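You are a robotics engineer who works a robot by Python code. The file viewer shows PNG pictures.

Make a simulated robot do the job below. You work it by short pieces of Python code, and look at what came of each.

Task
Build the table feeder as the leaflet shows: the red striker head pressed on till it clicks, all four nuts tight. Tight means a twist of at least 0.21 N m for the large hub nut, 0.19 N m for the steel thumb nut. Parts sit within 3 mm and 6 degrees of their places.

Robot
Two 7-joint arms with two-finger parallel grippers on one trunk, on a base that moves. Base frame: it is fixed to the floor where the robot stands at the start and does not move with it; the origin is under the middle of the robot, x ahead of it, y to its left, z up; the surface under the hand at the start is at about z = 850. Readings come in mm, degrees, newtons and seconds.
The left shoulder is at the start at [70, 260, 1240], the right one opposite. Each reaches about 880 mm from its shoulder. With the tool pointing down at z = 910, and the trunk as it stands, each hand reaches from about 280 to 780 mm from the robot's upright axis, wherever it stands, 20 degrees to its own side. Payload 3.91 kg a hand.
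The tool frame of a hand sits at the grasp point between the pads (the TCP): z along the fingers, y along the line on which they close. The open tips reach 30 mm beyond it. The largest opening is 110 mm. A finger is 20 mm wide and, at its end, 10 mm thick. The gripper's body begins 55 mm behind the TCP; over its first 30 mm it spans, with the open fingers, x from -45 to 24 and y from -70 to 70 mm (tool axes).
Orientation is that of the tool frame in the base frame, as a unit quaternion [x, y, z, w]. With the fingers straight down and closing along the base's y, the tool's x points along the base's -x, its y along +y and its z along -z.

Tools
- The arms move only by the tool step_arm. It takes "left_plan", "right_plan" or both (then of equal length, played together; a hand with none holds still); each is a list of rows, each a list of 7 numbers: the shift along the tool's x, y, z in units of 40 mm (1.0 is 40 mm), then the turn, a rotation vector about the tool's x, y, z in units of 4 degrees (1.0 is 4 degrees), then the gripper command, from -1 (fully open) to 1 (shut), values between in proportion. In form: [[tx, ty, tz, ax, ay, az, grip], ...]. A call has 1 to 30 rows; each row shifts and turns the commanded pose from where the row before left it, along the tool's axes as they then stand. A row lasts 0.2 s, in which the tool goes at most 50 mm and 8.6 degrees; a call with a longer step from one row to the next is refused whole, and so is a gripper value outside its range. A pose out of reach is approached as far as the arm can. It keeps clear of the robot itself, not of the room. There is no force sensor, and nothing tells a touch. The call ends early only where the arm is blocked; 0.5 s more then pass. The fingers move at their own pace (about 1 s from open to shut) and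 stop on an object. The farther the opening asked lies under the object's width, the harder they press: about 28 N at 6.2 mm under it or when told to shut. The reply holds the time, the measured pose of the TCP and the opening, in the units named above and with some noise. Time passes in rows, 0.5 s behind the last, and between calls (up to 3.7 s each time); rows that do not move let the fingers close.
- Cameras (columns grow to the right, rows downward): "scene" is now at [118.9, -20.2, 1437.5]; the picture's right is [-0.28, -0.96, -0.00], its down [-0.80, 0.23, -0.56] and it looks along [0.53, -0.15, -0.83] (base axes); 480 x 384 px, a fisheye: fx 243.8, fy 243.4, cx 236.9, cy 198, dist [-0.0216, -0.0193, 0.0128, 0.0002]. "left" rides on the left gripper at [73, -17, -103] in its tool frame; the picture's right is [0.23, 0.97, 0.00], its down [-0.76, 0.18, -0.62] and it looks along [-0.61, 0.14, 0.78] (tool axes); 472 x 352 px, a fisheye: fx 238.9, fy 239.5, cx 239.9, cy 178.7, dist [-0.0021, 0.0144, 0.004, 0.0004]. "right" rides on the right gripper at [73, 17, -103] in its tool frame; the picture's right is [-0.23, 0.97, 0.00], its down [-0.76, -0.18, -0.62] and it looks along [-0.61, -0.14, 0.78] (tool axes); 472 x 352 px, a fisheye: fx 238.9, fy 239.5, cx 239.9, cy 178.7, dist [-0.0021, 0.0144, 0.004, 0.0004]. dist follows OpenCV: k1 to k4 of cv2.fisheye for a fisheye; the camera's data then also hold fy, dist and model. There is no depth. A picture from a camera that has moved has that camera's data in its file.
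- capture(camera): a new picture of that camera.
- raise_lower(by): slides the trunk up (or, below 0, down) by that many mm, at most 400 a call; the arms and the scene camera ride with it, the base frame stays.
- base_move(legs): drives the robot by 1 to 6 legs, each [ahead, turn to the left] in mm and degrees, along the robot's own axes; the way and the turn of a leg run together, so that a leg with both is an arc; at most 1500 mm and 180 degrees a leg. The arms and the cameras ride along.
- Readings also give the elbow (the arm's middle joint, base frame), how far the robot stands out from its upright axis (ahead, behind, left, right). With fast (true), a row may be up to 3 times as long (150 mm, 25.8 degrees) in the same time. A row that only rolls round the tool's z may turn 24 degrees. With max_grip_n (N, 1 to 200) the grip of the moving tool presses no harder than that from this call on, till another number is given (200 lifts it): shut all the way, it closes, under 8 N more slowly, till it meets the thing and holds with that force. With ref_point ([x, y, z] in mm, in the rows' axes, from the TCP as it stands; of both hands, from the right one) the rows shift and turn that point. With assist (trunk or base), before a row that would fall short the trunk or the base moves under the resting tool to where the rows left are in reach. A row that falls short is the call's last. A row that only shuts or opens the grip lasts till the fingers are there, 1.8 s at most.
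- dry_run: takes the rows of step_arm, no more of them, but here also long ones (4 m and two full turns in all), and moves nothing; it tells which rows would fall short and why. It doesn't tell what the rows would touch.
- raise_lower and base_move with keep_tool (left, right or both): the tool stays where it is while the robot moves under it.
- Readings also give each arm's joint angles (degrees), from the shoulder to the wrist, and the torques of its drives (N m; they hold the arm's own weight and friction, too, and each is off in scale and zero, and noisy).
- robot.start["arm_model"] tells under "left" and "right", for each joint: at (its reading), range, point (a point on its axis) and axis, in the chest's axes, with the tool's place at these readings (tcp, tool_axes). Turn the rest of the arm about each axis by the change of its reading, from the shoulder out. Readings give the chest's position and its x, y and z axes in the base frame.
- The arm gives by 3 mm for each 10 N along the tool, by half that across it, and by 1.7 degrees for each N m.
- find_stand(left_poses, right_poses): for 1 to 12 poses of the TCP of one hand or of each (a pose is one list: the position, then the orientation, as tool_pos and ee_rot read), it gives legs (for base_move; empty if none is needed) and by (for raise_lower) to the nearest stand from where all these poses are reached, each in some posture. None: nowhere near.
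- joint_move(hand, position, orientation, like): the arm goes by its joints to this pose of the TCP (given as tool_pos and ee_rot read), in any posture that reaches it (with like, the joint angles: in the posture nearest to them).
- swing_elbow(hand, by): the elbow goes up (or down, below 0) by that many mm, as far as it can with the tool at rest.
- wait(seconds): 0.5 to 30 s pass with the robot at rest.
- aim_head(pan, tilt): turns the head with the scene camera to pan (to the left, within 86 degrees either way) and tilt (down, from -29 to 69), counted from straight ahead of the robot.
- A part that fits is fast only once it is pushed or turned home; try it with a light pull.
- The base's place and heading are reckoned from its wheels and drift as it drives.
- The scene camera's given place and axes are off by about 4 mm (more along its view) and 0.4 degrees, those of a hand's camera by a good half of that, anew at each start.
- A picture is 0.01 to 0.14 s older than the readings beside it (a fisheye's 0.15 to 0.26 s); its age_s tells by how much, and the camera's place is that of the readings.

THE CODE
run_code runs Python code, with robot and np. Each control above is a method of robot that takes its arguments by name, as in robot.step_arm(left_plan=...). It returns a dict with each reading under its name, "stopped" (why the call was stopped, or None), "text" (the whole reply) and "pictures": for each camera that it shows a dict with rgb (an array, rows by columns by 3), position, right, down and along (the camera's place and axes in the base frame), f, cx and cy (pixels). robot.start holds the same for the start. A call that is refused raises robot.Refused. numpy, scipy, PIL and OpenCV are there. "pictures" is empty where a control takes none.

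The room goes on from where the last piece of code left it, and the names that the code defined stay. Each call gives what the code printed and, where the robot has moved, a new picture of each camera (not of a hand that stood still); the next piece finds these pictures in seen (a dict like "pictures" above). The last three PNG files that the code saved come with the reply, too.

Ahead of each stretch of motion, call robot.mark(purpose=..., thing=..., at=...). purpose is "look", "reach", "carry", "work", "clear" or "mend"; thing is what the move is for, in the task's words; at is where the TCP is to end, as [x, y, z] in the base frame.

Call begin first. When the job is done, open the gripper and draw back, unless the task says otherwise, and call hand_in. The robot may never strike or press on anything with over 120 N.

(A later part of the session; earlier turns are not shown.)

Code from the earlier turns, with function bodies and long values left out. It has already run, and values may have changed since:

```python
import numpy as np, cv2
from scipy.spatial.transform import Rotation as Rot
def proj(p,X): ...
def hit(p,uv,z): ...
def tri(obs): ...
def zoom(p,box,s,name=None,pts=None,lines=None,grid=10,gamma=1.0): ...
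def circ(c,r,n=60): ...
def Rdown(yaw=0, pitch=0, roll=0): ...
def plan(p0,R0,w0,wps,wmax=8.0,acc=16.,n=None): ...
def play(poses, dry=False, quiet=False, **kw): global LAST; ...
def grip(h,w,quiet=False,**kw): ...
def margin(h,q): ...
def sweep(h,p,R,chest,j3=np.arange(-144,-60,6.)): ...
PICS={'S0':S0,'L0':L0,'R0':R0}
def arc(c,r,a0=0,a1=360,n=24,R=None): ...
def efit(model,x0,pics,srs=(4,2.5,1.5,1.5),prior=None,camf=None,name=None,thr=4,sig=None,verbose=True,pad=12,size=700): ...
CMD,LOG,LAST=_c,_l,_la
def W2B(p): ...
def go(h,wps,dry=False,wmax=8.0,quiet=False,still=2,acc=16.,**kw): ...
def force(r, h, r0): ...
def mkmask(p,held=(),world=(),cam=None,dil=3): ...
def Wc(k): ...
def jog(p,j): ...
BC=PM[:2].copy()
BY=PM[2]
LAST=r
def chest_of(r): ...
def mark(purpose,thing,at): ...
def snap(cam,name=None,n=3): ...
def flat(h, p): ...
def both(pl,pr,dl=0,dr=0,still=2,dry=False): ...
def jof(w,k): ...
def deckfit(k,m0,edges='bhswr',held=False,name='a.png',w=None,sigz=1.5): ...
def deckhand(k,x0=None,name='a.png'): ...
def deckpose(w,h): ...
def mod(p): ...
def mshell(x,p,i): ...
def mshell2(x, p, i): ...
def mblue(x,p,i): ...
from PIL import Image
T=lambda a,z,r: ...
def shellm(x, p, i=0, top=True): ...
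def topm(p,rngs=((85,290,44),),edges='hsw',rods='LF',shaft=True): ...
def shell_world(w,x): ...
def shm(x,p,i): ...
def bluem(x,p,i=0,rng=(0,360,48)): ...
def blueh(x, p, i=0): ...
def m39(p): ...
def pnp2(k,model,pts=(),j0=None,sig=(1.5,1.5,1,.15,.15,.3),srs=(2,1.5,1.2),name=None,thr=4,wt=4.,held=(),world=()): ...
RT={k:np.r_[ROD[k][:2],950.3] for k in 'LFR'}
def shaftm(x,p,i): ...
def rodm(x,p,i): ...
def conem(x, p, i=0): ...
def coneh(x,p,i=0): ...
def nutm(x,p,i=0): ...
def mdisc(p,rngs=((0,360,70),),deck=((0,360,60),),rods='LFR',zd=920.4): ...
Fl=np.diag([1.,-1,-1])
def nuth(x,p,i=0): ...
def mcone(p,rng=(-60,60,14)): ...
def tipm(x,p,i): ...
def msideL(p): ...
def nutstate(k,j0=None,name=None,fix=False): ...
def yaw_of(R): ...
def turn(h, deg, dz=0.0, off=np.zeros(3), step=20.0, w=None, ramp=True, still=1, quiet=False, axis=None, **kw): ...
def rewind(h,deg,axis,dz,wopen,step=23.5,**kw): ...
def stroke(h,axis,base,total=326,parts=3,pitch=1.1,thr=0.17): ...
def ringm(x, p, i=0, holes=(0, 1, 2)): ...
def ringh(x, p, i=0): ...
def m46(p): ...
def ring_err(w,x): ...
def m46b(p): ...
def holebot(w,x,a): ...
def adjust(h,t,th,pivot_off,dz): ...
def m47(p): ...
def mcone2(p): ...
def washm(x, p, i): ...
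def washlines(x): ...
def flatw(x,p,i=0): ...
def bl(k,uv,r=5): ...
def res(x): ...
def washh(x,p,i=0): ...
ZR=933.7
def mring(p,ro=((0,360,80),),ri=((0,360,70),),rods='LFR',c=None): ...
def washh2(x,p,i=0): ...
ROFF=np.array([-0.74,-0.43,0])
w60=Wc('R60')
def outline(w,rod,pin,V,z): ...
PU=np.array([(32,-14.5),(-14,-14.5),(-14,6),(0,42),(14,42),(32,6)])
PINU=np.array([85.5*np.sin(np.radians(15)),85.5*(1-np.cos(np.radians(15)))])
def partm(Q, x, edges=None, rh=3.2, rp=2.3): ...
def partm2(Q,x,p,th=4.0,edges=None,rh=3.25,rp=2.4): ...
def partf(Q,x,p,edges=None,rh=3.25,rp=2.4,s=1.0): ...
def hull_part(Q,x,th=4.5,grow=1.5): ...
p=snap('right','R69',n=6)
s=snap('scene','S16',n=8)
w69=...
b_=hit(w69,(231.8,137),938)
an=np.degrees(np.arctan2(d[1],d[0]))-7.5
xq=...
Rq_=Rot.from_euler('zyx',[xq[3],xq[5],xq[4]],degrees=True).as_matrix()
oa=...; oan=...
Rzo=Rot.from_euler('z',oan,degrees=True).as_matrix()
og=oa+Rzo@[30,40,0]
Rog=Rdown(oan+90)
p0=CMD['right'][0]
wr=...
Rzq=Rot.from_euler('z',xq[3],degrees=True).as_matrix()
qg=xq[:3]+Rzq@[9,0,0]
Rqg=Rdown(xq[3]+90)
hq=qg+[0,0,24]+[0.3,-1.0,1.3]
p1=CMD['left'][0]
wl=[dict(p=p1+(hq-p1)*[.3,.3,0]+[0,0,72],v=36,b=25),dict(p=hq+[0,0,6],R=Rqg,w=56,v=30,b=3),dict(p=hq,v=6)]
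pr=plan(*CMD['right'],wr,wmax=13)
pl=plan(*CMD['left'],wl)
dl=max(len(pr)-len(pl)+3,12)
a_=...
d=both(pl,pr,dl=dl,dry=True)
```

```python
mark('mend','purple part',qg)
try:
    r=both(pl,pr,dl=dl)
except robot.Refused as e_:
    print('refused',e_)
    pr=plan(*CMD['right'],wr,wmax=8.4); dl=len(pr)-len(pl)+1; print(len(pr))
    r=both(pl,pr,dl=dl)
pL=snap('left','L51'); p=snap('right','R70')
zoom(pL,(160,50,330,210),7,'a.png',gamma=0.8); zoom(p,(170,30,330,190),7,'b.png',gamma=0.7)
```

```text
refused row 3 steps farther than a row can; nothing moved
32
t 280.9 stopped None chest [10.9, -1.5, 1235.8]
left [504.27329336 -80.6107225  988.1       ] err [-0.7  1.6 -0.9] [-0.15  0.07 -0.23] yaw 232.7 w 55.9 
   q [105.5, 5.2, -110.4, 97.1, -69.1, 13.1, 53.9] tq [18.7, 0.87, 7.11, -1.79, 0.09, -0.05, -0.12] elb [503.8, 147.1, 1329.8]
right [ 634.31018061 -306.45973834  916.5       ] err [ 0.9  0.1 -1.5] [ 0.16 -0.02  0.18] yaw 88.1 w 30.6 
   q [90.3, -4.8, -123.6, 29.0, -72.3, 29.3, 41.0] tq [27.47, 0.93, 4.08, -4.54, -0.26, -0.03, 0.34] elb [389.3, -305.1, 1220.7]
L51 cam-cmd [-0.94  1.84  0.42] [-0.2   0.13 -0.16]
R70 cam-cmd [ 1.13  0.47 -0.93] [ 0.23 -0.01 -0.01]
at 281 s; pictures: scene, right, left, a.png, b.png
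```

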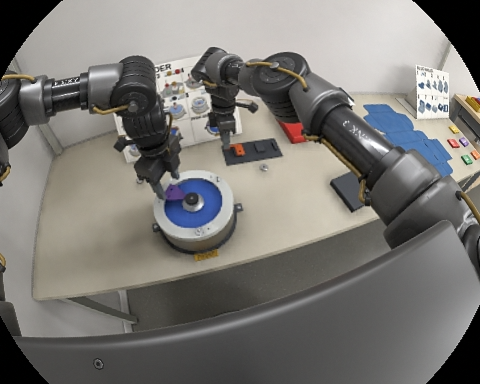

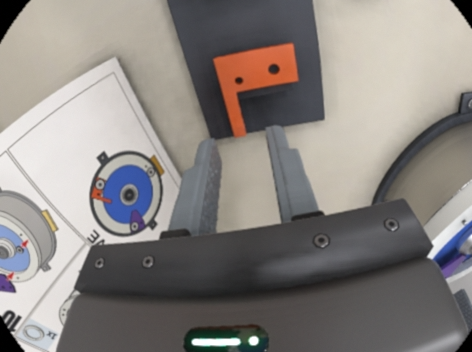

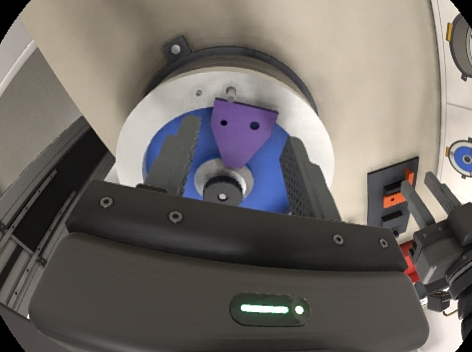

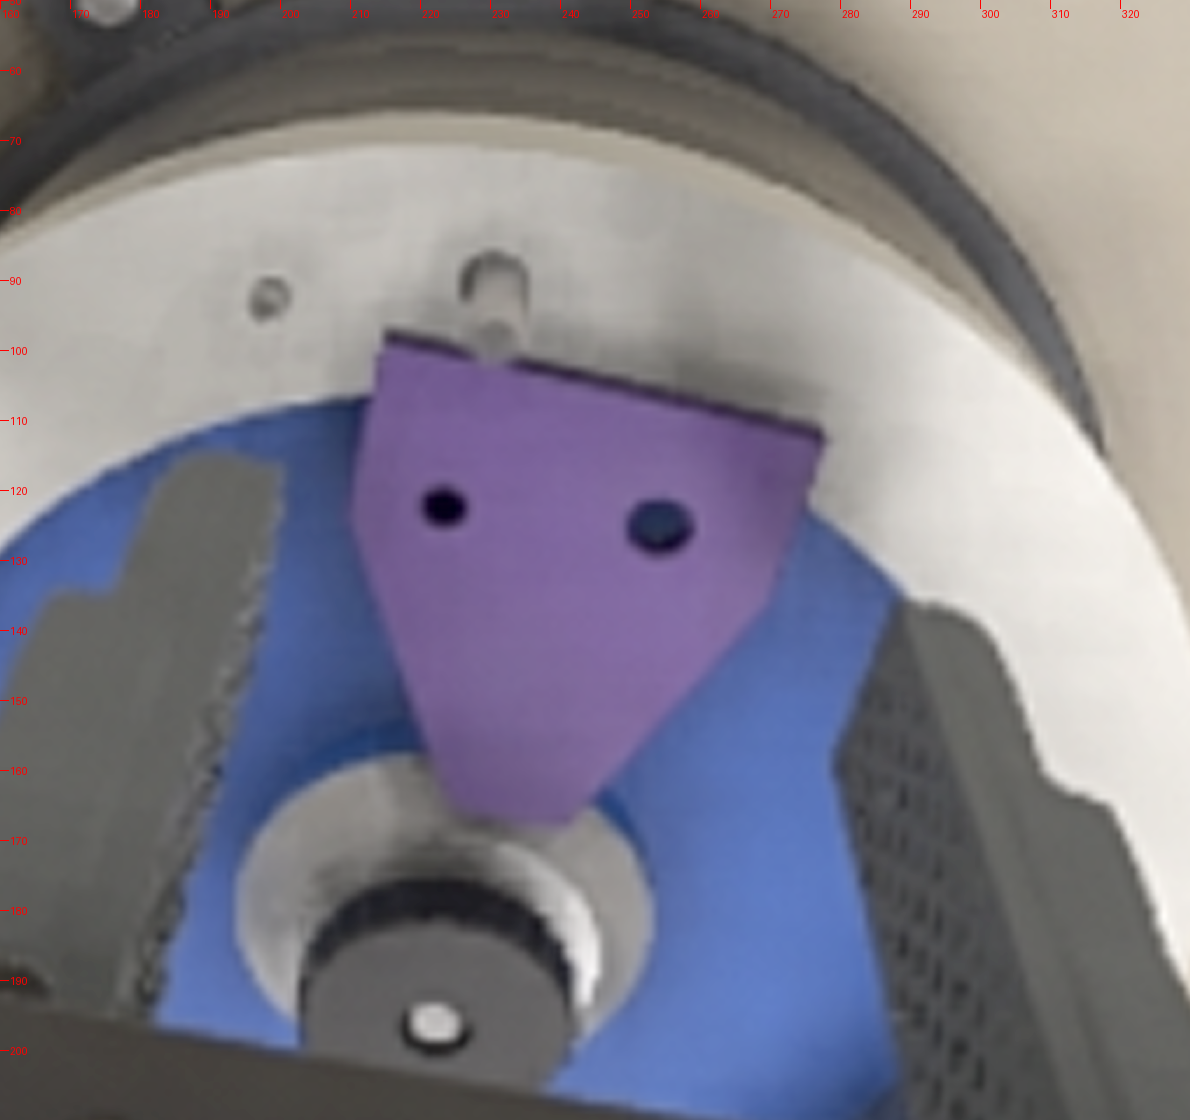

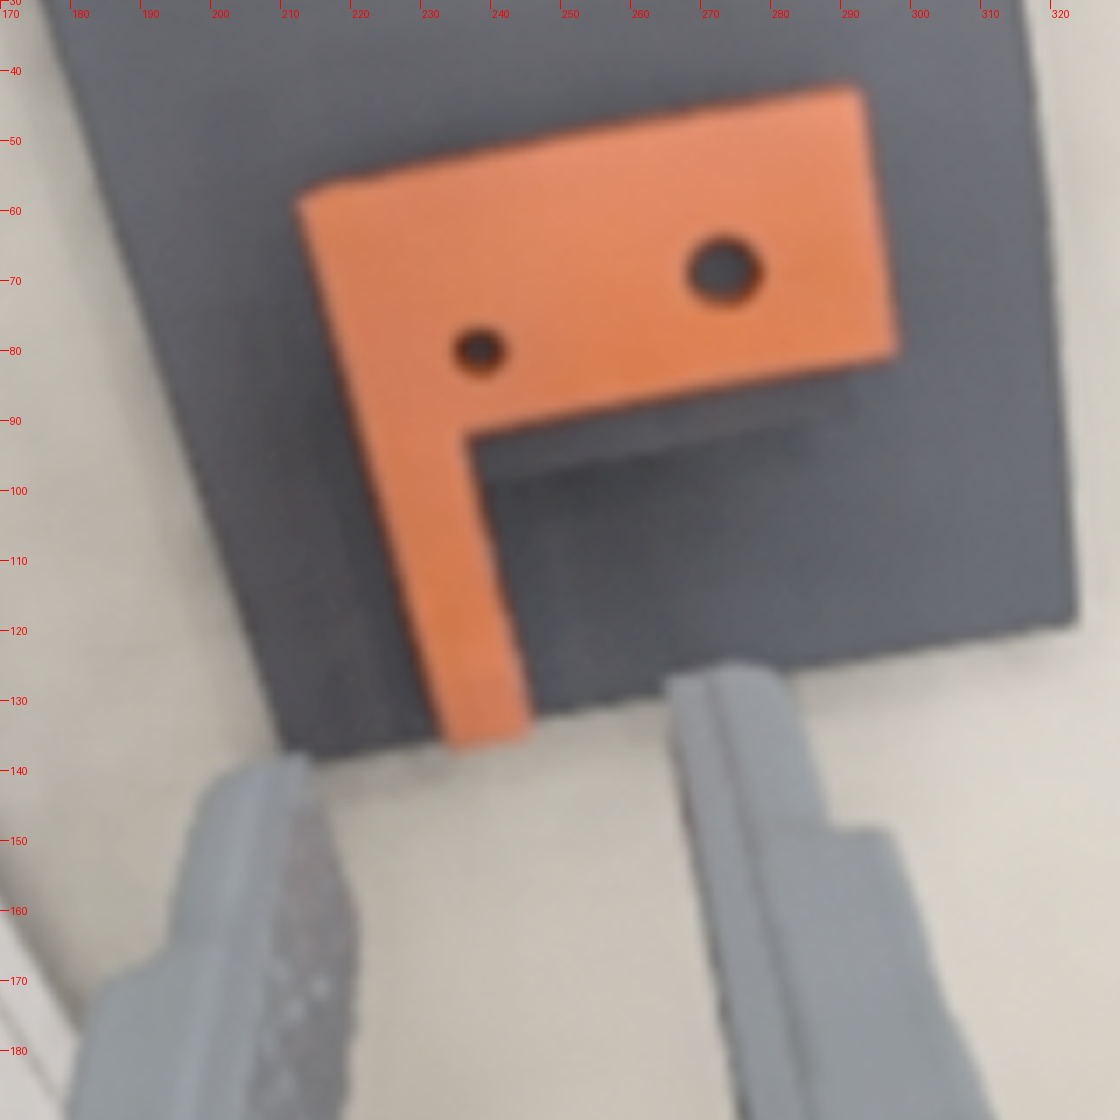

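```python
def mringL(p,ro=((-40,170,44),),ri=((-30,28,12),(78,150,14))):
    c=np.r_[BC[:2],ZR]
    return [arc(c,99.43,BY+a,BY+b,n) for a,b,n in ro]+[arc(c,73.46,BY+a,BY+b,n) for a,b,n in ri]
w51=pnp2('L51',mringL,j0=[-0.3,1,-1,0,0.1,-0.2],srs=(3,2,1.5,1.2),sig=(1.5,1.5,1.5,.15,.15,.05),name='b.png')
print(jof(w51,'L51'))
xq2=efit(lambda x,p,i:partf(PU,x,p,edges=(0,1,2,4,5)),xq,[w51],sig=[3,3,.5,5,3,3],srs=(4,3,2,1.5,1.2),name='a.png')
xq3=efit(lambda x,p,i:partf(PU,x,p,edges=(0,1,2,4,5)),xq,[w51,w69],sig=[3,3,2,5,3,3],srs=(4,3,2,1.5,1.2))
for nm_,uv,z,uv2 in(('rod tip',(230.5,98.6),950.3,(266.2,144.2)),('pin',(198.3,93.4),ZR+3.3,(254.8,106.3)),('hole',(230.6,90.6),ZR,(264.8,132.3))):
    q=W2B(hit(w51,uv,z)); print(nm_,q.round(2),np.hypot(*q).round(2),np.degrees(np.arctan2(q[1],q[0])).round(2), W2B(hit(w69,uv2,z)).round(2), tri([(w51,uv),(w69,uv2)]))
```

```text
fit [-0.85 -1.02 -0.04 -0.1  -0.14  0.  ] sd [0.25 0.24 0.32 0.22 0.22 0.07] n [34] mad 0.10
[-1.14909613 -0.02460692 -1.04012744]
fit [509.82 -89.35 935.7  128.1    2.76  -3.55] sd [0.25 0.27 0.67 0.28 0.82 0.72] n [62] mad 0.14
fit [510.4  -88.64 936.91 128.58   2.51  -3.08] sd [0.06 0.1  0.18 0.24 0.39 0.46] n [57, 59] mad 0.18
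rod tip [43.03 73.79] 85.42 59.75 [42.18 73.83] (array([513.22276874, -59.06239651, 949.08650705]), [array([-0., -0.]), array([-0.,  0.])])
pin [22.35 82.62] 85.59 74.87 [21.36 82.84] (array([495.23354119, -45.12085548, 935.4384639 ]), [array([-0.1, -0.1]), array([-0.1,  0.1])])
hole [42.62 74.05] 85.44 60.07 [42.46 74.33] (array([513.17404506, -58.34335361, 933.4572083 ]), [array([-0.1, -0.2]), array([-0.1,  0.1])])
at 281 s; pictures: b.png, a.png
```

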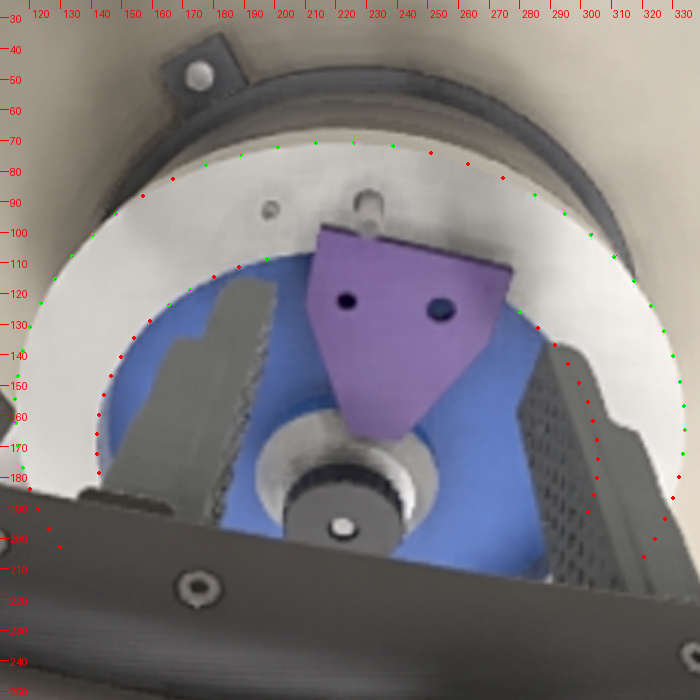

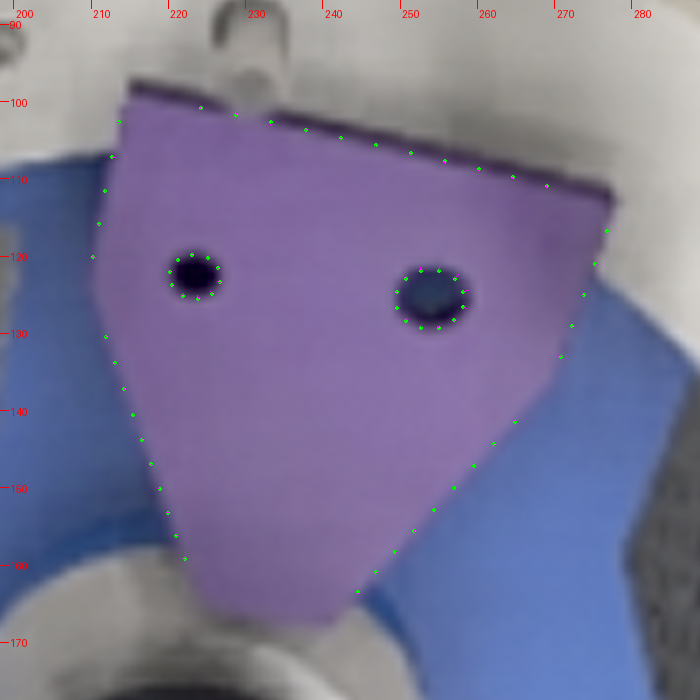

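```python
RL=np.array([513.2,-59.0,950.0]); PINL=np.array([495.23,-45.12,ZR+3.3])
Rzq=Rot.from_euler('z',128.4,degrees=True).as_matrix(); qg=xq3[:3]+Rzq@[9,-1,0]; qg[2]=ZR+30-0.7; Rqg=Rdown(128.4+90+0.2)
qc=qg-jof(w51,'L51'); r0=LAST
r=go('left',[dict(p=qc+[0,0,5],R=Rqg,w=52,v=8,b=1),dict(p=qc,v=2.2)],still=0); print(force(r,'left',r0))
r=grip('left',0,max_grip_n=5); print(force(r,'left',r0))
pL=snap('left','L52')
zoom(pL,(160,60,330,210),7,'a.png',gamma=0.8)
```

```text
t 282.3 stopped None chest [10.8, -1.6, 1235.9]
left [505.9700035  -78.90743899 964.4       ] err [-0.8  2.   0.4] [-0.18  0.18  0.16] yaw 233.4 w 51.7 
   q [102.9, 5.0, -111.6, 96.1, -68.2, 10.7, 53.6] tq [17.12, -0.36, 5.78, -1.12, -0.03, 0.03, -0.11] elb [501.7, 145.7, 1308.0]
[ 1.3 -0.1  3.7]
t 283.8 stopped None chest [10.5, -1.4, 1235.8]
left [505.97039017 -79.10743861 964.4       ] err [-0.8  1.8  0.4] [ 0.07  0.15 -0.06] yaw 233.2 w 45.8 
   q [102.9, 4.8, -111.6, 96.0, -68.3, 10.7, 53.6] tq [18.38, 0.22, 6.16, -1.26, 0.0, -0.04, -0.11] elb [503.8, 144.0, 1311.1]
[ 0.9 -0.7  1. ]
L52 cam-cmd [-1.2   0.96  1.38] [ 0.03 -0.06  0.11]
at 284 s; pictures: scene, left, a.png
```

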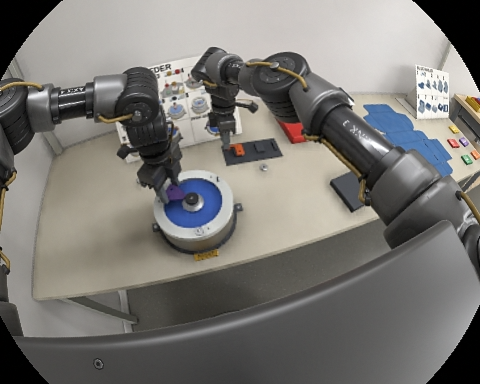

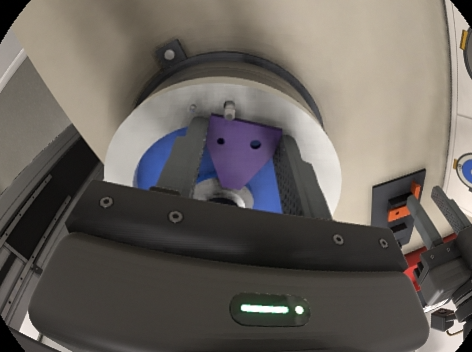

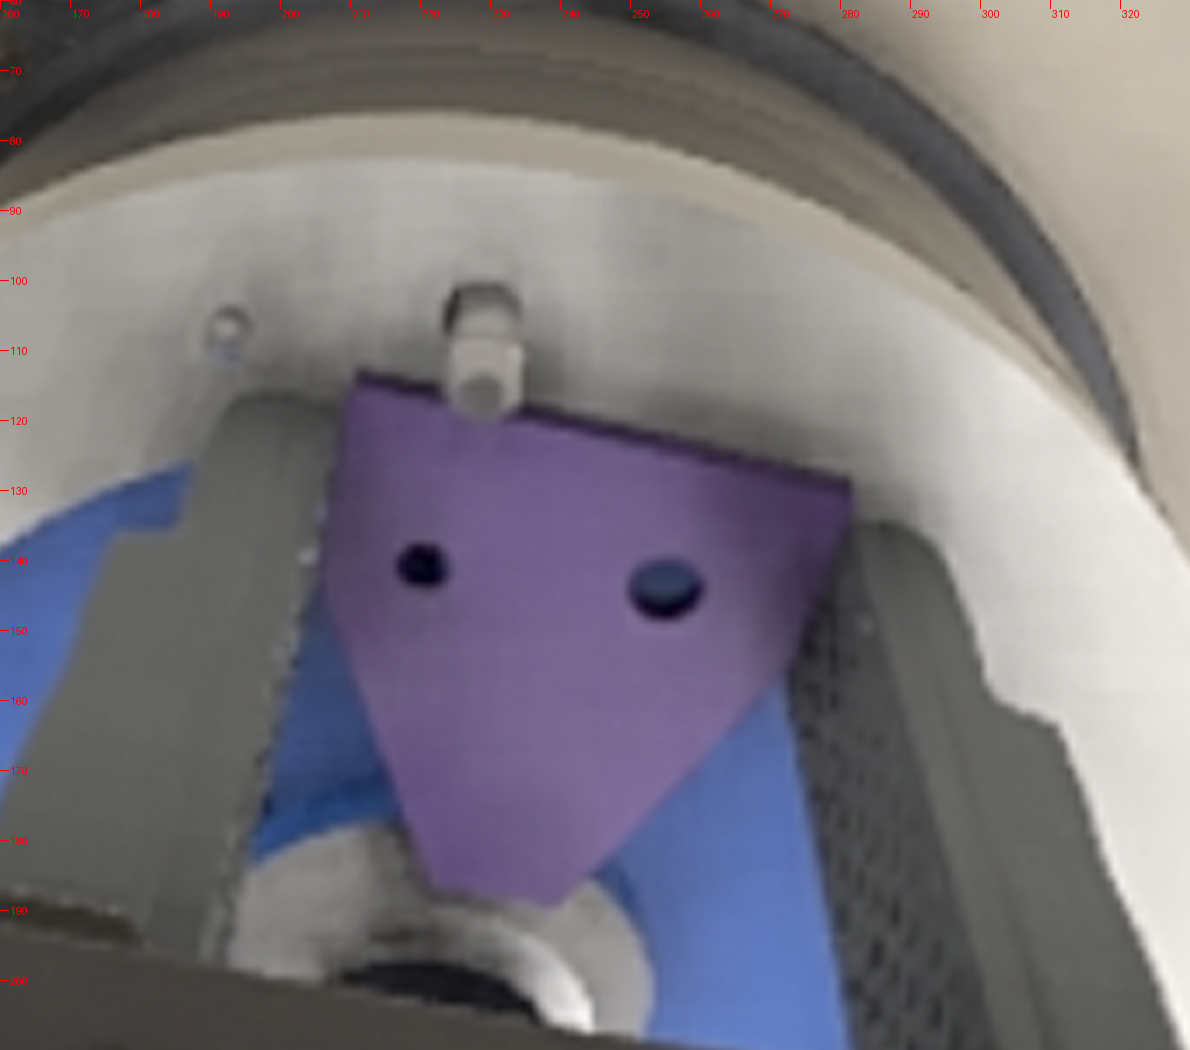

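```python
w52=pnp2('L52',lambda p:mringL(p,ro=((-20,150,44),),ri=((88,135,12),)),pts=[(RL-[0,0,0.6],(228.6,115.8))],j0=[-1,0,0,0,0.1,0],srs=(3,2,1.5,1.2),sig=(1.5,1.5,1.5,.15,.15,.15),wt=2)
print(jof(w52,'L52'),w52['tool'][0])
x=efit(lambda x,p,i:partf(PU,x,p,edges=(0,2,3,4)),xq3,[w52],sig=[3,3,.3,5,3,3],srs=(4,3,2,1.5,1.2),name='a.png')
tp,tR=w52['tool']; hole_t=tR.T@(x[:3]-tp); print('hole top in tool',hole_t, 'part yaw - hand', x[3]-(yaw_of(tR)+BY-90))
f=flat('left',PICS['L52']); y0=np.r_[Fl@hole_t,90,0,0]
xh52=efit(lambda x,p,i:partf(PU,x,p,edges=(0,2,3,4)),np.r_[Fl@hole_t,90,0,-4],[f],sig=[3,3,.3,5,3,3],srs=(5,3,2,1.5,1.2))
dyaw=134.75-x[3]; print('turn',dyaw)
```

```text
fit [-0.24 -0.04  0.33 -0.05 -0.12  0.  ] sd [0.16 0.17 0.24 0.18 0.2  0.16] n [45] mad 0.07
pt res [array([-0.1,  0.6])]
[-1.23977336 -0.03581039  0.3282612 ] [505.49955348 -80.98162753 964.36838864]
fit [509.24 -89.58 935.13 128.21   0.4   -3.14] sd [0.39 0.42 0.97 0.33 0.81 0.69] n [52] mad 0.17
hole top in tool [-2.43298167  9.02564406 29.24292223] part yaw - hand -0.3922376845241615
fit [ -2.52  -9.03 -29.37  89.57  -1.69  -2.62] sd [0.25 0.12 0.4  0.33 0.72 0.44] n [52] mad 0.16
turn 6.537549013171514
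at 284 s; pictures: a.png
```

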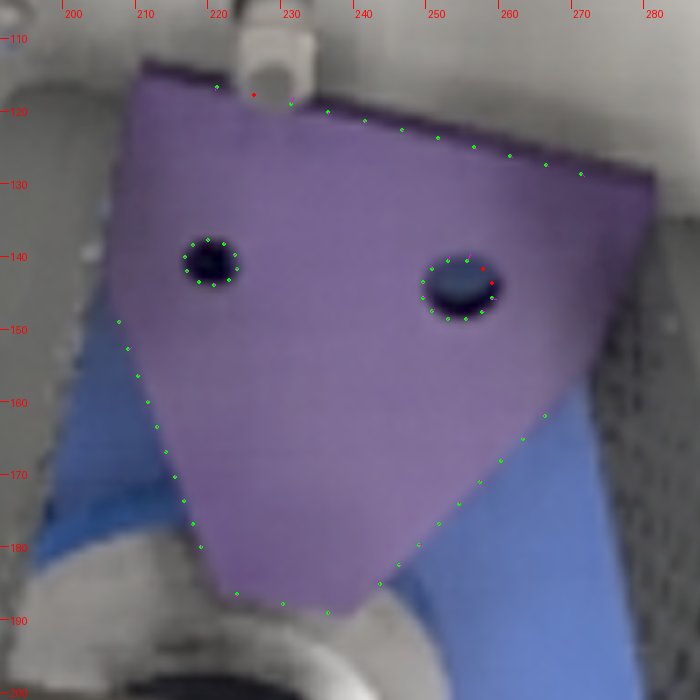

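```python
x=efit(lambda x,p,i:partf(PU,x,p,edges=(0,2,3,4),s=x[6]),np.r_[xq3[:2],936.8,xq3[3:],0.99],[w52],sig=[3,3,.02,5,3,3,.03],srs=(4,3,2,1.5,1.2))
SP=x[6]; hole_t=tR.T@(x[:3]-tp); print(hole_t)
xh52=efit(lambda x,p,i:partf(PU,x,p,edges=(0,2,3,4),s=SP),np.r_[Fl@hole_t,89.6,-1,-3],[f],sig=[3,3,.05,5,3,3],srs=(4,3,2,1.5,1.2))
dyaw=134.75-x[3]
pn,Rn=adjust('left',RL[:2]-x[:2]+[0,0.4],dyaw,hole_t,21.6)
p0=CMD['left'][0]
wps=[dict(p=p0+[0,0,21.6],v=8,b=1.5),dict(p=pn,R=Rn,v=12)]
print(len(plan(*CMD['left'],wps,acc=6)))
mark('mend','purple part',pn+[0,0,-20])
r=go('left',wps,acc=6,still=1)
pL=snap('left','L53'); f53=flat('left',pL)
xh53=efit(lambda x,p,i:partf(PU,x,p,edges=(0,2,3,4),s=SP),xh52,[f53],sig=[3,3,1,5,3,3],srs=(4,3,2,1.5,1.2))
zoom(pL,(160,60,330,210),7,'a.png',gamma=0.8)
```

```text
fit [509.94 -88.84 936.8  127.68   0.91  -1.57   0.98] sd [0.11 0.11 0.03 0.37 0.63 0.81 0.01] n [53] mad 0.16
[-1.42924513  8.8804869  27.57660423]
fit [ -1.42  -8.86 -27.58  89.2   -0.36  -1.69] sd [0.12 0.1  0.07 0.33 0.74 0.32] n [53] mad 0.15
7
t 285.6 stopped None chest [11.0, -1.3, 1235.8]
left [508.81199771 -48.90188835 984.4       ] err [-0.3  2.4 -1.2] [ 0.02  0.26 -0.17] yaw 240.1 w 45.8 
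   q [104.5, 9.9, -109.6, 100.9, -70.5, 11.1, 60.1] tq [19.05, -0.62, 7.23, -1.67, -0.13, 0.12, -0.06] elb [503.7, 179.1, 1320.4]
L53 cam-cmd [-1.76  2.4  -1.08] [-0.08  0.24 -0.08]
fit [ -1.42  -8.79 -27.38  89.39  -0.48  -1.94] sd [0.48 0.16 0.8  0.37 0.91 0.65] n [52] mad 0.21
at 286 s; pictures: scene, left, a.png
```

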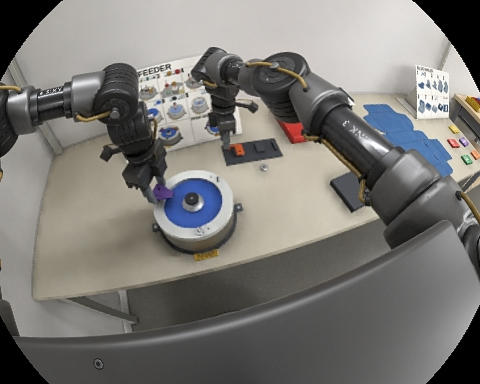

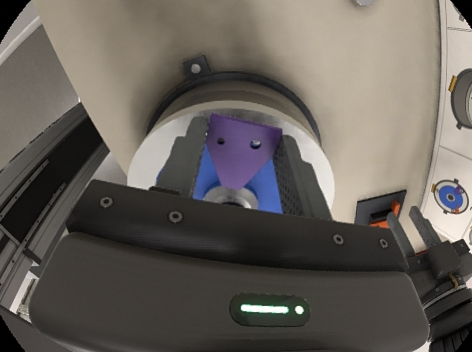

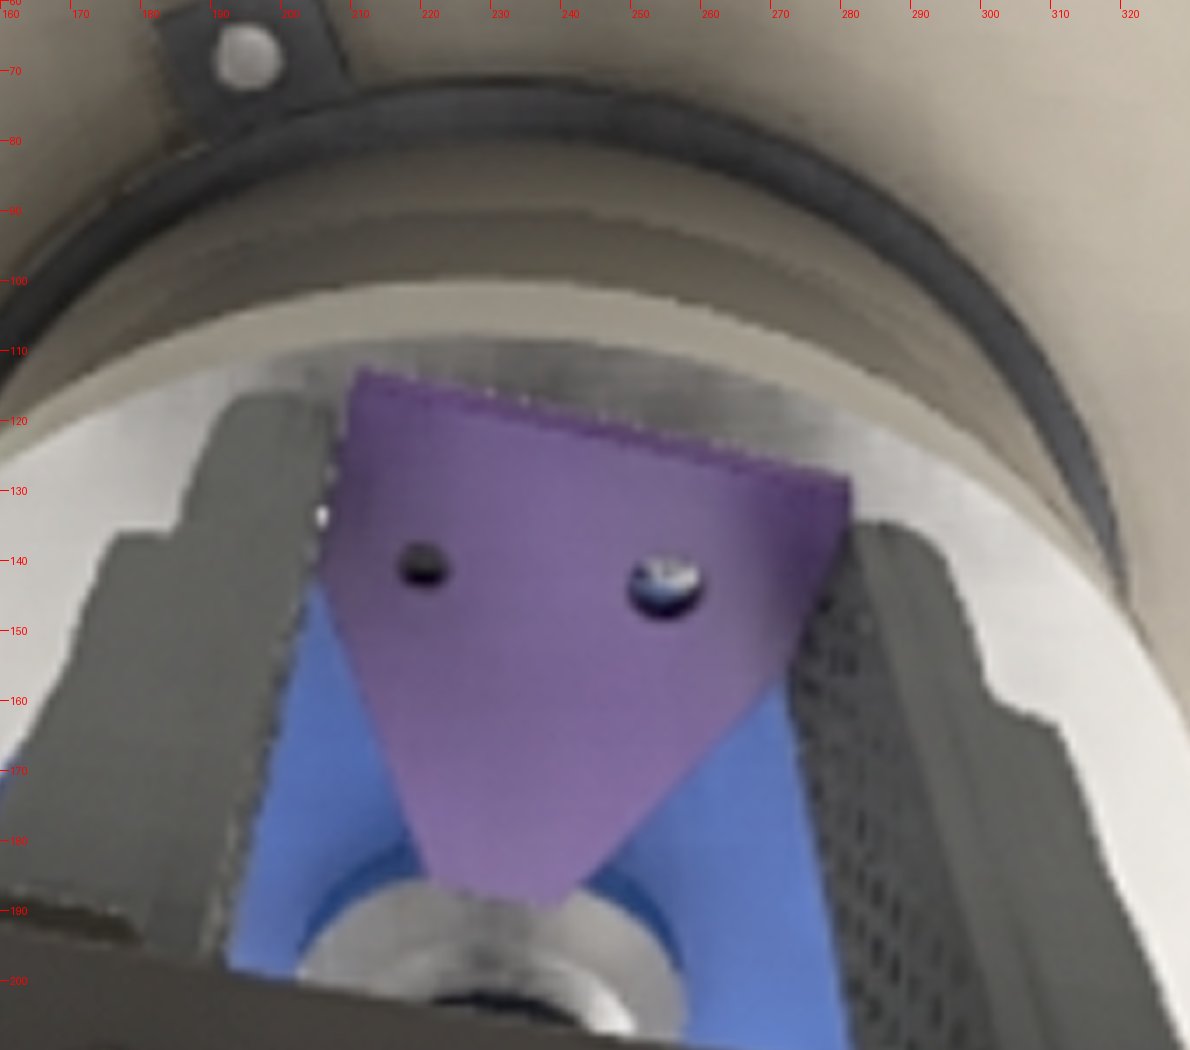

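```python
heldq=[hull_part(PU,xh52)]
w53L=pnp2('L53',lambda p:mringL(p,ro=((-25,160,54),),ri=()),j0=[-1,0.3,-1,0,0.1,0],held=heldq,srs=(3,2,1.5,1.2),sig=(1.5,1.5,1.5,.1,.1,.1),name='b.png')
print(jof(w53L,'L53')); tp,tR=w53L['tool']
hb=tp+tR@(hole_t+[0.1,0,3.8]); print('rod - hole',RL-hb)
Rr=Rot.from_euler('zyx',[xh52[3],xh52[5],xh52[4]],degrees=True).as_matrix(); pb=tp+tR@Fl@(xh52[:3]+Rr@np.r_[PINU,-3.8]); print('pin - hole',PINL-pb)
zoom(w53L,(243,130,267,154),30,'a.png',gamma=0.8,pts=[RL],lines=[circ(RL,1.9),circ(RL-[0,0,0.8],2.6),circ(hb,3.25)])
```

```text
fit [-0.84 -0.21 -0.92 -0.01  0.02 -0.  ] sd [0.22 0.2  0.35 0.13 0.13 0.13] n [38] mad 0.10
[-1.83781876  0.09421621 -1.91989787]
rod - hole [ 0.60531366 -0.61731643 -2.33387991]
pin - hole [  0.29399704  -0.37533823 -15.15379754]
at 286 s; pictures: b.png, a.png
```

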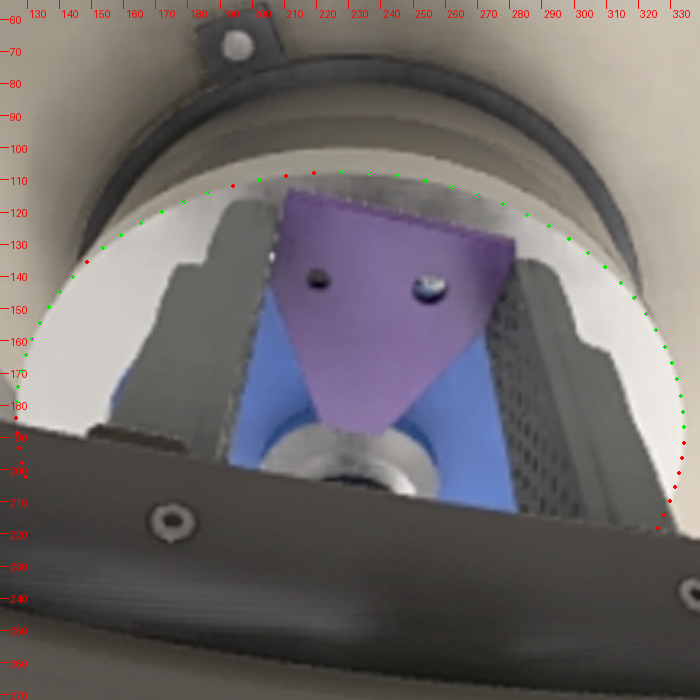

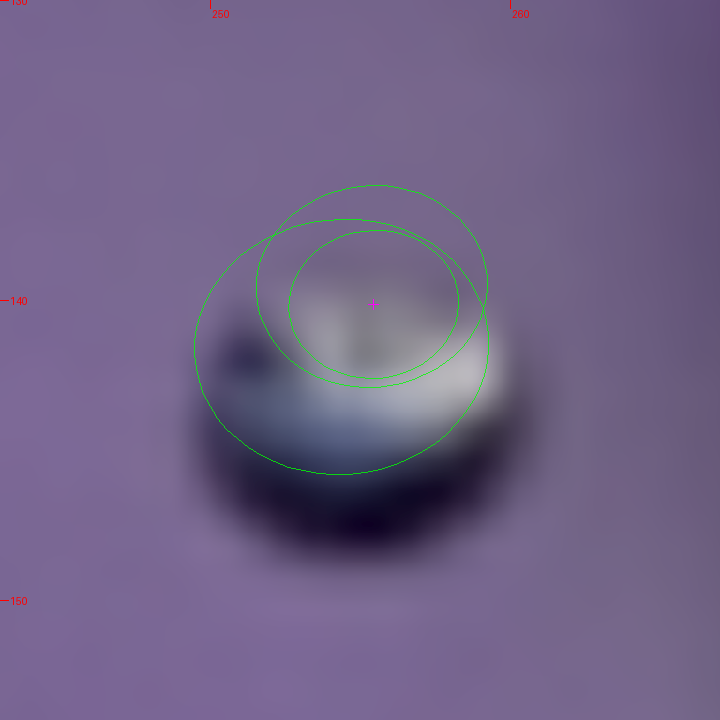

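```python
pc=CMD['left'][0]+[0.6,-0.65,0]
r=go('left',[dict(p=pc+[0,0,-0.6],v=1.2,b=0.1),dict(p=pc+[0,0,-8.5],v=2.7)],still=1)
pL=snap('left','L54'); f=flat('left',pL)
xh54=efit(lambda x,p,i:partf(PU,x,p,edges=(0,2,3,4),s=SP)[:4]+partf(PU,x,p,edges=(),s=SP)[1:],xh52,[f],sig=[3,3,1,5,3,3],srs=(4,3,2,1.5,1.2))
w54L=pnp2('L54',lambda p:mringL(p,ro=((-25,160,54),),ri=()),j0=[-1.5,0.3,-1.5,0,0.1,0],held=heldq,srs=(3,2,1.5,1.2),sig=(1.5,1.5,1.5,.1,.1,.1))
tp,tR=w54L['tool']; hb=tp+tR@(hole_t+[0.1,0,3.8]); print(jof(w54L,'L54'),'rod - hole',RL-hb)
pb=tp+tR@Fl@(xh52[:3]+Rr@np.r_[PINU,-3.8]); print('pin - hole',PINL-pb)
zoom(w54L,(200,100,300,200),10,'a.png',gamma=0.8,pts=[PINL])
```

```text
t 286.9 stopped None chest [7.7, -1.1, 1232.4]
left [507.91528608 -50.60362519 976.        ] err [-1.8  1.4 -1.1] [-0.03  0.36 -0.28] yaw 240.0 w 45.8 
   q [104.7, 9.5, -111.2, 100.7, -68.9, 11.1, 60.1] tq [18.63, 1.68, 6.1, -1.09, -0.51, -0.3, -0.05] elb [506.9, 175.7, 1318.0]
L54 cam-cmd [-0.7   0.95  0.15] [-0.13  0.36 -0.2 ]
fit [ -1.54  -8.62 -27.08  89.55  -1.22  -2.16] sd [0.5  0.2  0.86 0.47 1.05 0.67] n [40] mad 0.15
fit [-0.02 -0.11  0.49  0.02  0.04  0.  ] sd [0.21 0.19 0.42 0.13 0.14 0.13] n [27] mad 0.10
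[-1.52247615  0.19078332 -1.00504753] rod - hole [-0.29924181 -0.08286111  5.25743407]
pin - hole [-0.60967268  0.16008127 -7.57689987]
at 287 s; pictures: scene, left, a.png
```

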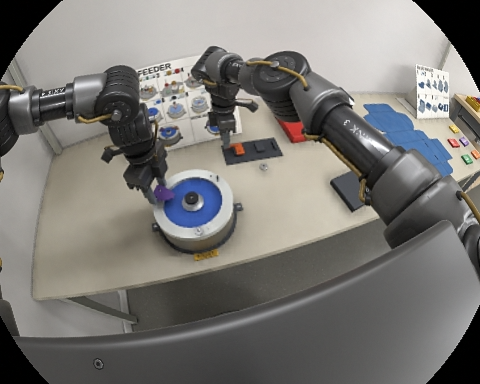

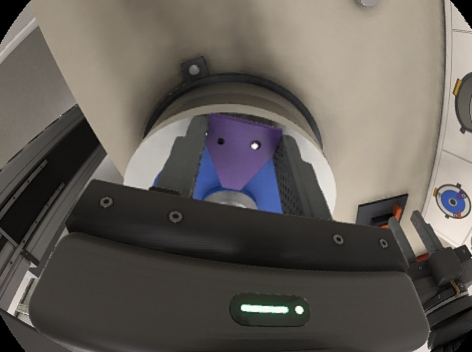

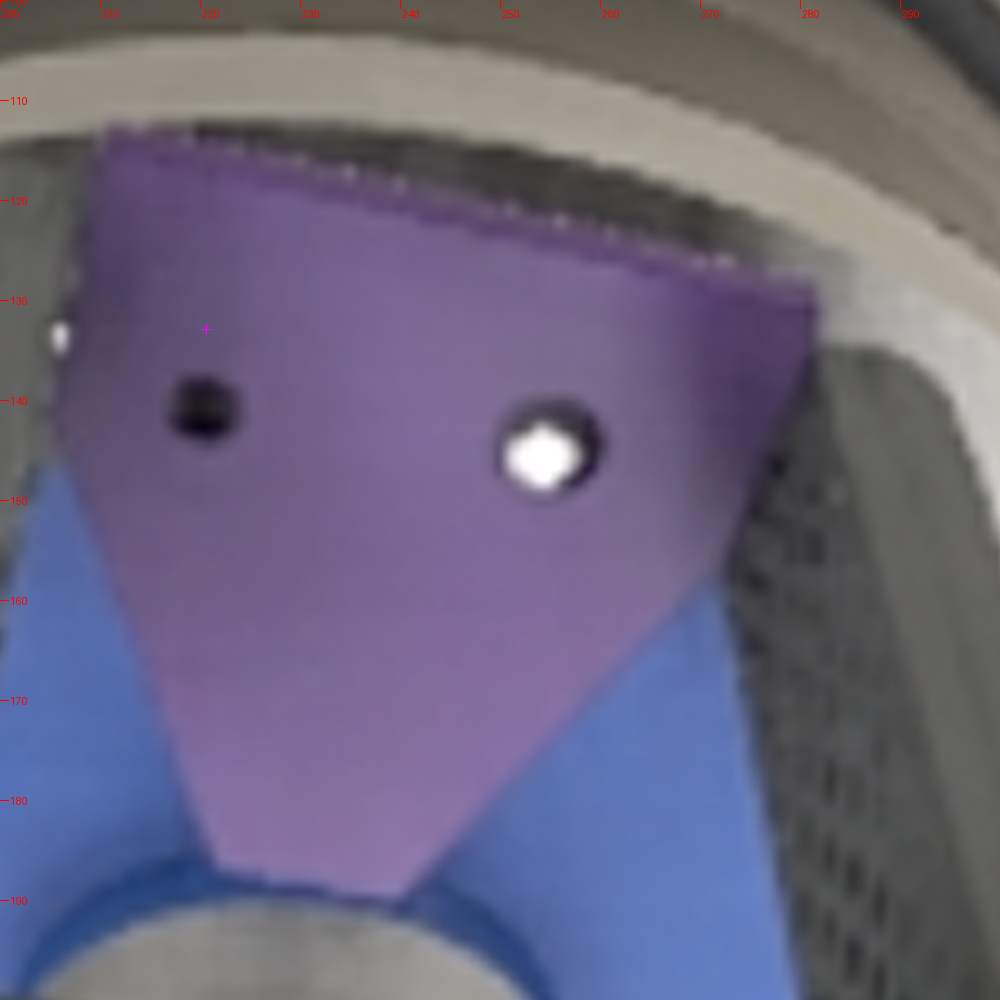

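```python
pc2=CMD['left'][0]+[-0.55,0.2,0]; r0=LAST
r=go('left',[dict(p=pc2+[0,0,-5.5],v=4,b=0.5),dict(p=pc2+[0,0,-11.6],v=2.2)],still=1); print(force(r,'left',r0))
pL=snap('left','L55'); f=flat('left',pL)
xh55=efit(lambda x,p,i:partf(PU,x,p,edges=(0,2,3,4),s=SP)[:4],xh52,[f],sig=[3,3,1,5,3,3],srs=(4,3,2,1.5,1.2))
w55L=pnp2('L55',lambda p:mringL(p,ro=((-25,160,54),),ri=()),j0=[-1.5,0.3,-0.5,0,0.1,0],held=heldq,srs=(3,2,1.5,1.2),sig=(1.5,1.5,1.5,.1,.1,.1))
tp,tR=w55L['tool']; print(jof(w55L,'L55'),tp)
zoom(w55L,(200,100,300,200),10,'a.png',gamma=0.8,pts=[PINL])
```

```text
t 288.2 stopped None chest [9.6, -0.7, 1234.2]
left [508.11335236 -49.60324039 964.5       ] err [-1.   2.2 -1. ] [ 0.12  0.3  -0.17] yaw 240.1 w 45.8 
   q [103.5, 9.3, -111.6, 100.5, -68.6, 10.0, 60.1] tq [18.45, -0.46, 5.98, -1.42, -0.01, -0.13, -0.16] elb [507.7, 175.0, 1311.1]
[0.4 3.1 1.9]
L55 cam-cmd [-2.02  1.48  0.39] [ 0.03  0.39 -0.12]
fit [  2.16  -8.18 -24.07  90.06   1.55  -0.43] sd [0.63 0.38 1.08 0.73 2.19 0.85] n [32] mad 0.14
fit [-0.39  0.01  0.57  0.01  0.01 -0.  ] sd [0.2  0.19 0.43 0.13 0.13 0.13] n [24] mad 0.06
[-1.88811434  0.31434209  0.06744993] [507.23537296 -51.45021057 965.60757737]
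at 288 s; pictures: scene, left, a.png
```

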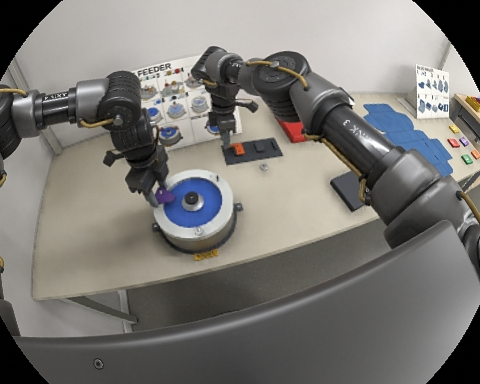

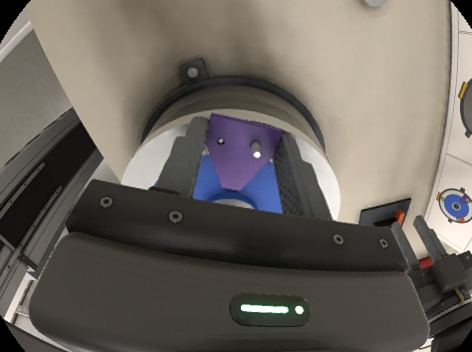

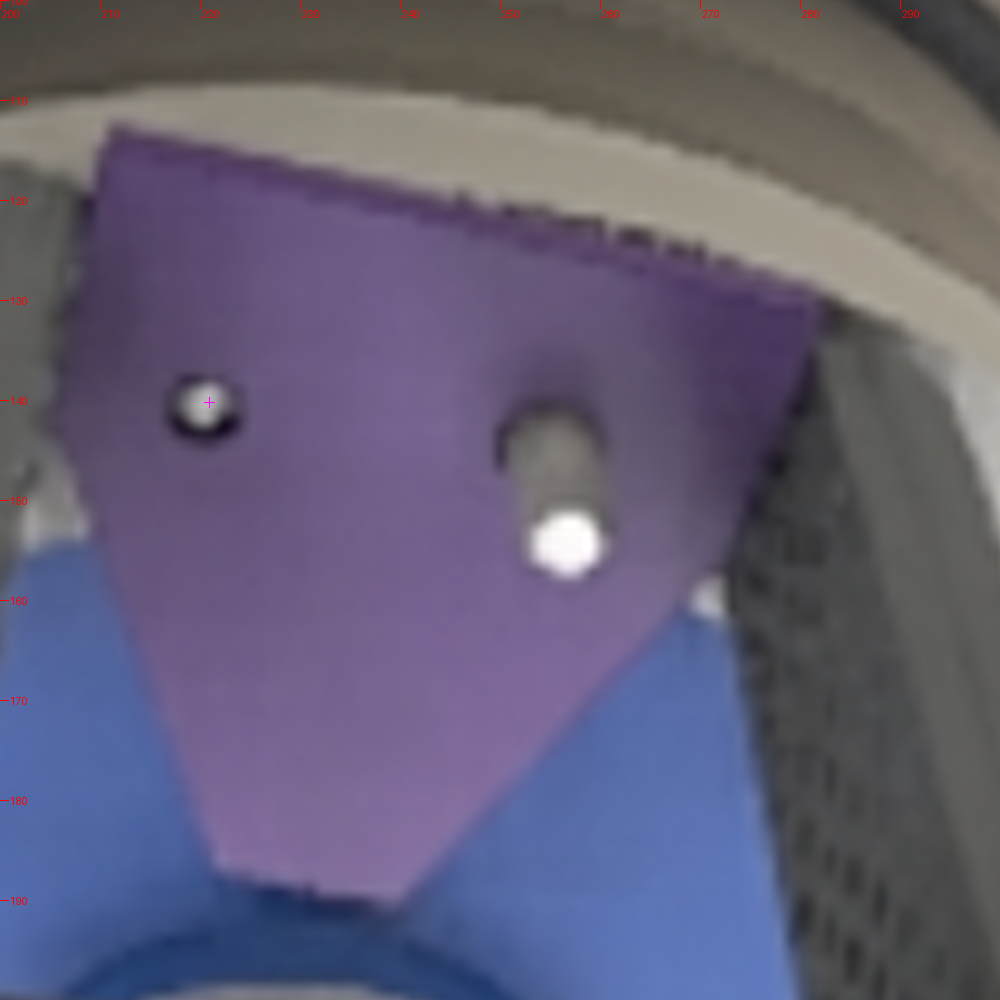

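```python
OR=np.array([(34,-14),(-14,-14),(-14,10),(26,10),(26,41),(34,41)],float)
w70=Wc('R70'); w70['mask']=mkmask(w70,cam=w70)
xo=efit(lambda x,p,i:partf(OR,x,p,s=x[6]),[oa[0],oa[1],871,oan,0,0,1],[w70],sig=[3,3,2,3,.1,.1,.02],srs=(4,3,2,1.5,1.2),name='a.png')
ws=[jog(Wc(k),np.r_[0.5*(PICS[k]['read'][0]-PICS[k]['cmd'][0]-(PICS['R70']['read'][0]-PICS['R70']['cmd'][0])),0,0,0]) for k in('R70','R65','R67')]
for w_ in ws: w_['mask']=mkmask(w_,cam=w_)
xo2=efit(lambda x,p,i:partf(OR,x,p,edges=None if i==0 else (2,3,4),s=x[6]),xo,ws,sig=[3,3,2,3,.1,.1,.02],srs=(4,3,2,1.5,1.2))
Rzo=Rot.from_euler('z',xo2[3],degrees=True).as_matrix()
T=lambda u,v,z:xo2[:3]+Rzo@[u,v,z]
box=lambda v0,v1,z0:[[T(26,v0,0),T(26,v1,0),T(26,v1,z0),T(26,v0,z0),T(26,v0,0)]]
ims=[]
for w_ in(jog(Wc('R53'),[1.5,0,-1,0,0,-0.35]),Wc('L37'),Wc('L52')):
    u,v=proj(w_,T(26,25,-5)); ims.append(np.array(zoom(w_,(u-18,v-18,u+18,v+18),17,gamma=0.6,lines=box(22,41,-15)))[:610,:610])
Image.fromarray(np.hstack(ims)).save('b.png')
og=T(30,40,0); og[2]=xo2[2]-10.5+30; Rog=Rdown(xo2[3]+90)
d=go('right',[dict(p=og,R=Rog,w=20,v=8)],dry=True)
o=sweep('right',og,Rog,chest_of(LAST)); print([(q.round(0),round(float(margin('right',q)))) for q in o[:3]])
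```

```text
fit [ 594.71 -336.86  872.72  -16.57    0.05   -0.02    1.  ] sd [0.06 0.26 0.99 0.24 0.15 0.13 0.01] n [73] mad 0.15
fit [ 594.67 -336.87  872.49  -16.5     0.1    -0.06    1.  ] sd [0.06 0.11 0.31 0.22 0.15 0.15 0.  ] n [73, 15, 17] mad 0.26
4 rows: every row is in reach
[(array([  90.,   -5., -132.,   33.,  -64.,   34.,   48.]), 15), (array([  87.,   -8., -126.,   21.,  -72.,   31.,   37.]), 12), (array([  92.,   -4., -138.,   39.,  -57.,   37.,   56.]), 9)]
at 288 s; pictures: scene, a.png, b.png
```

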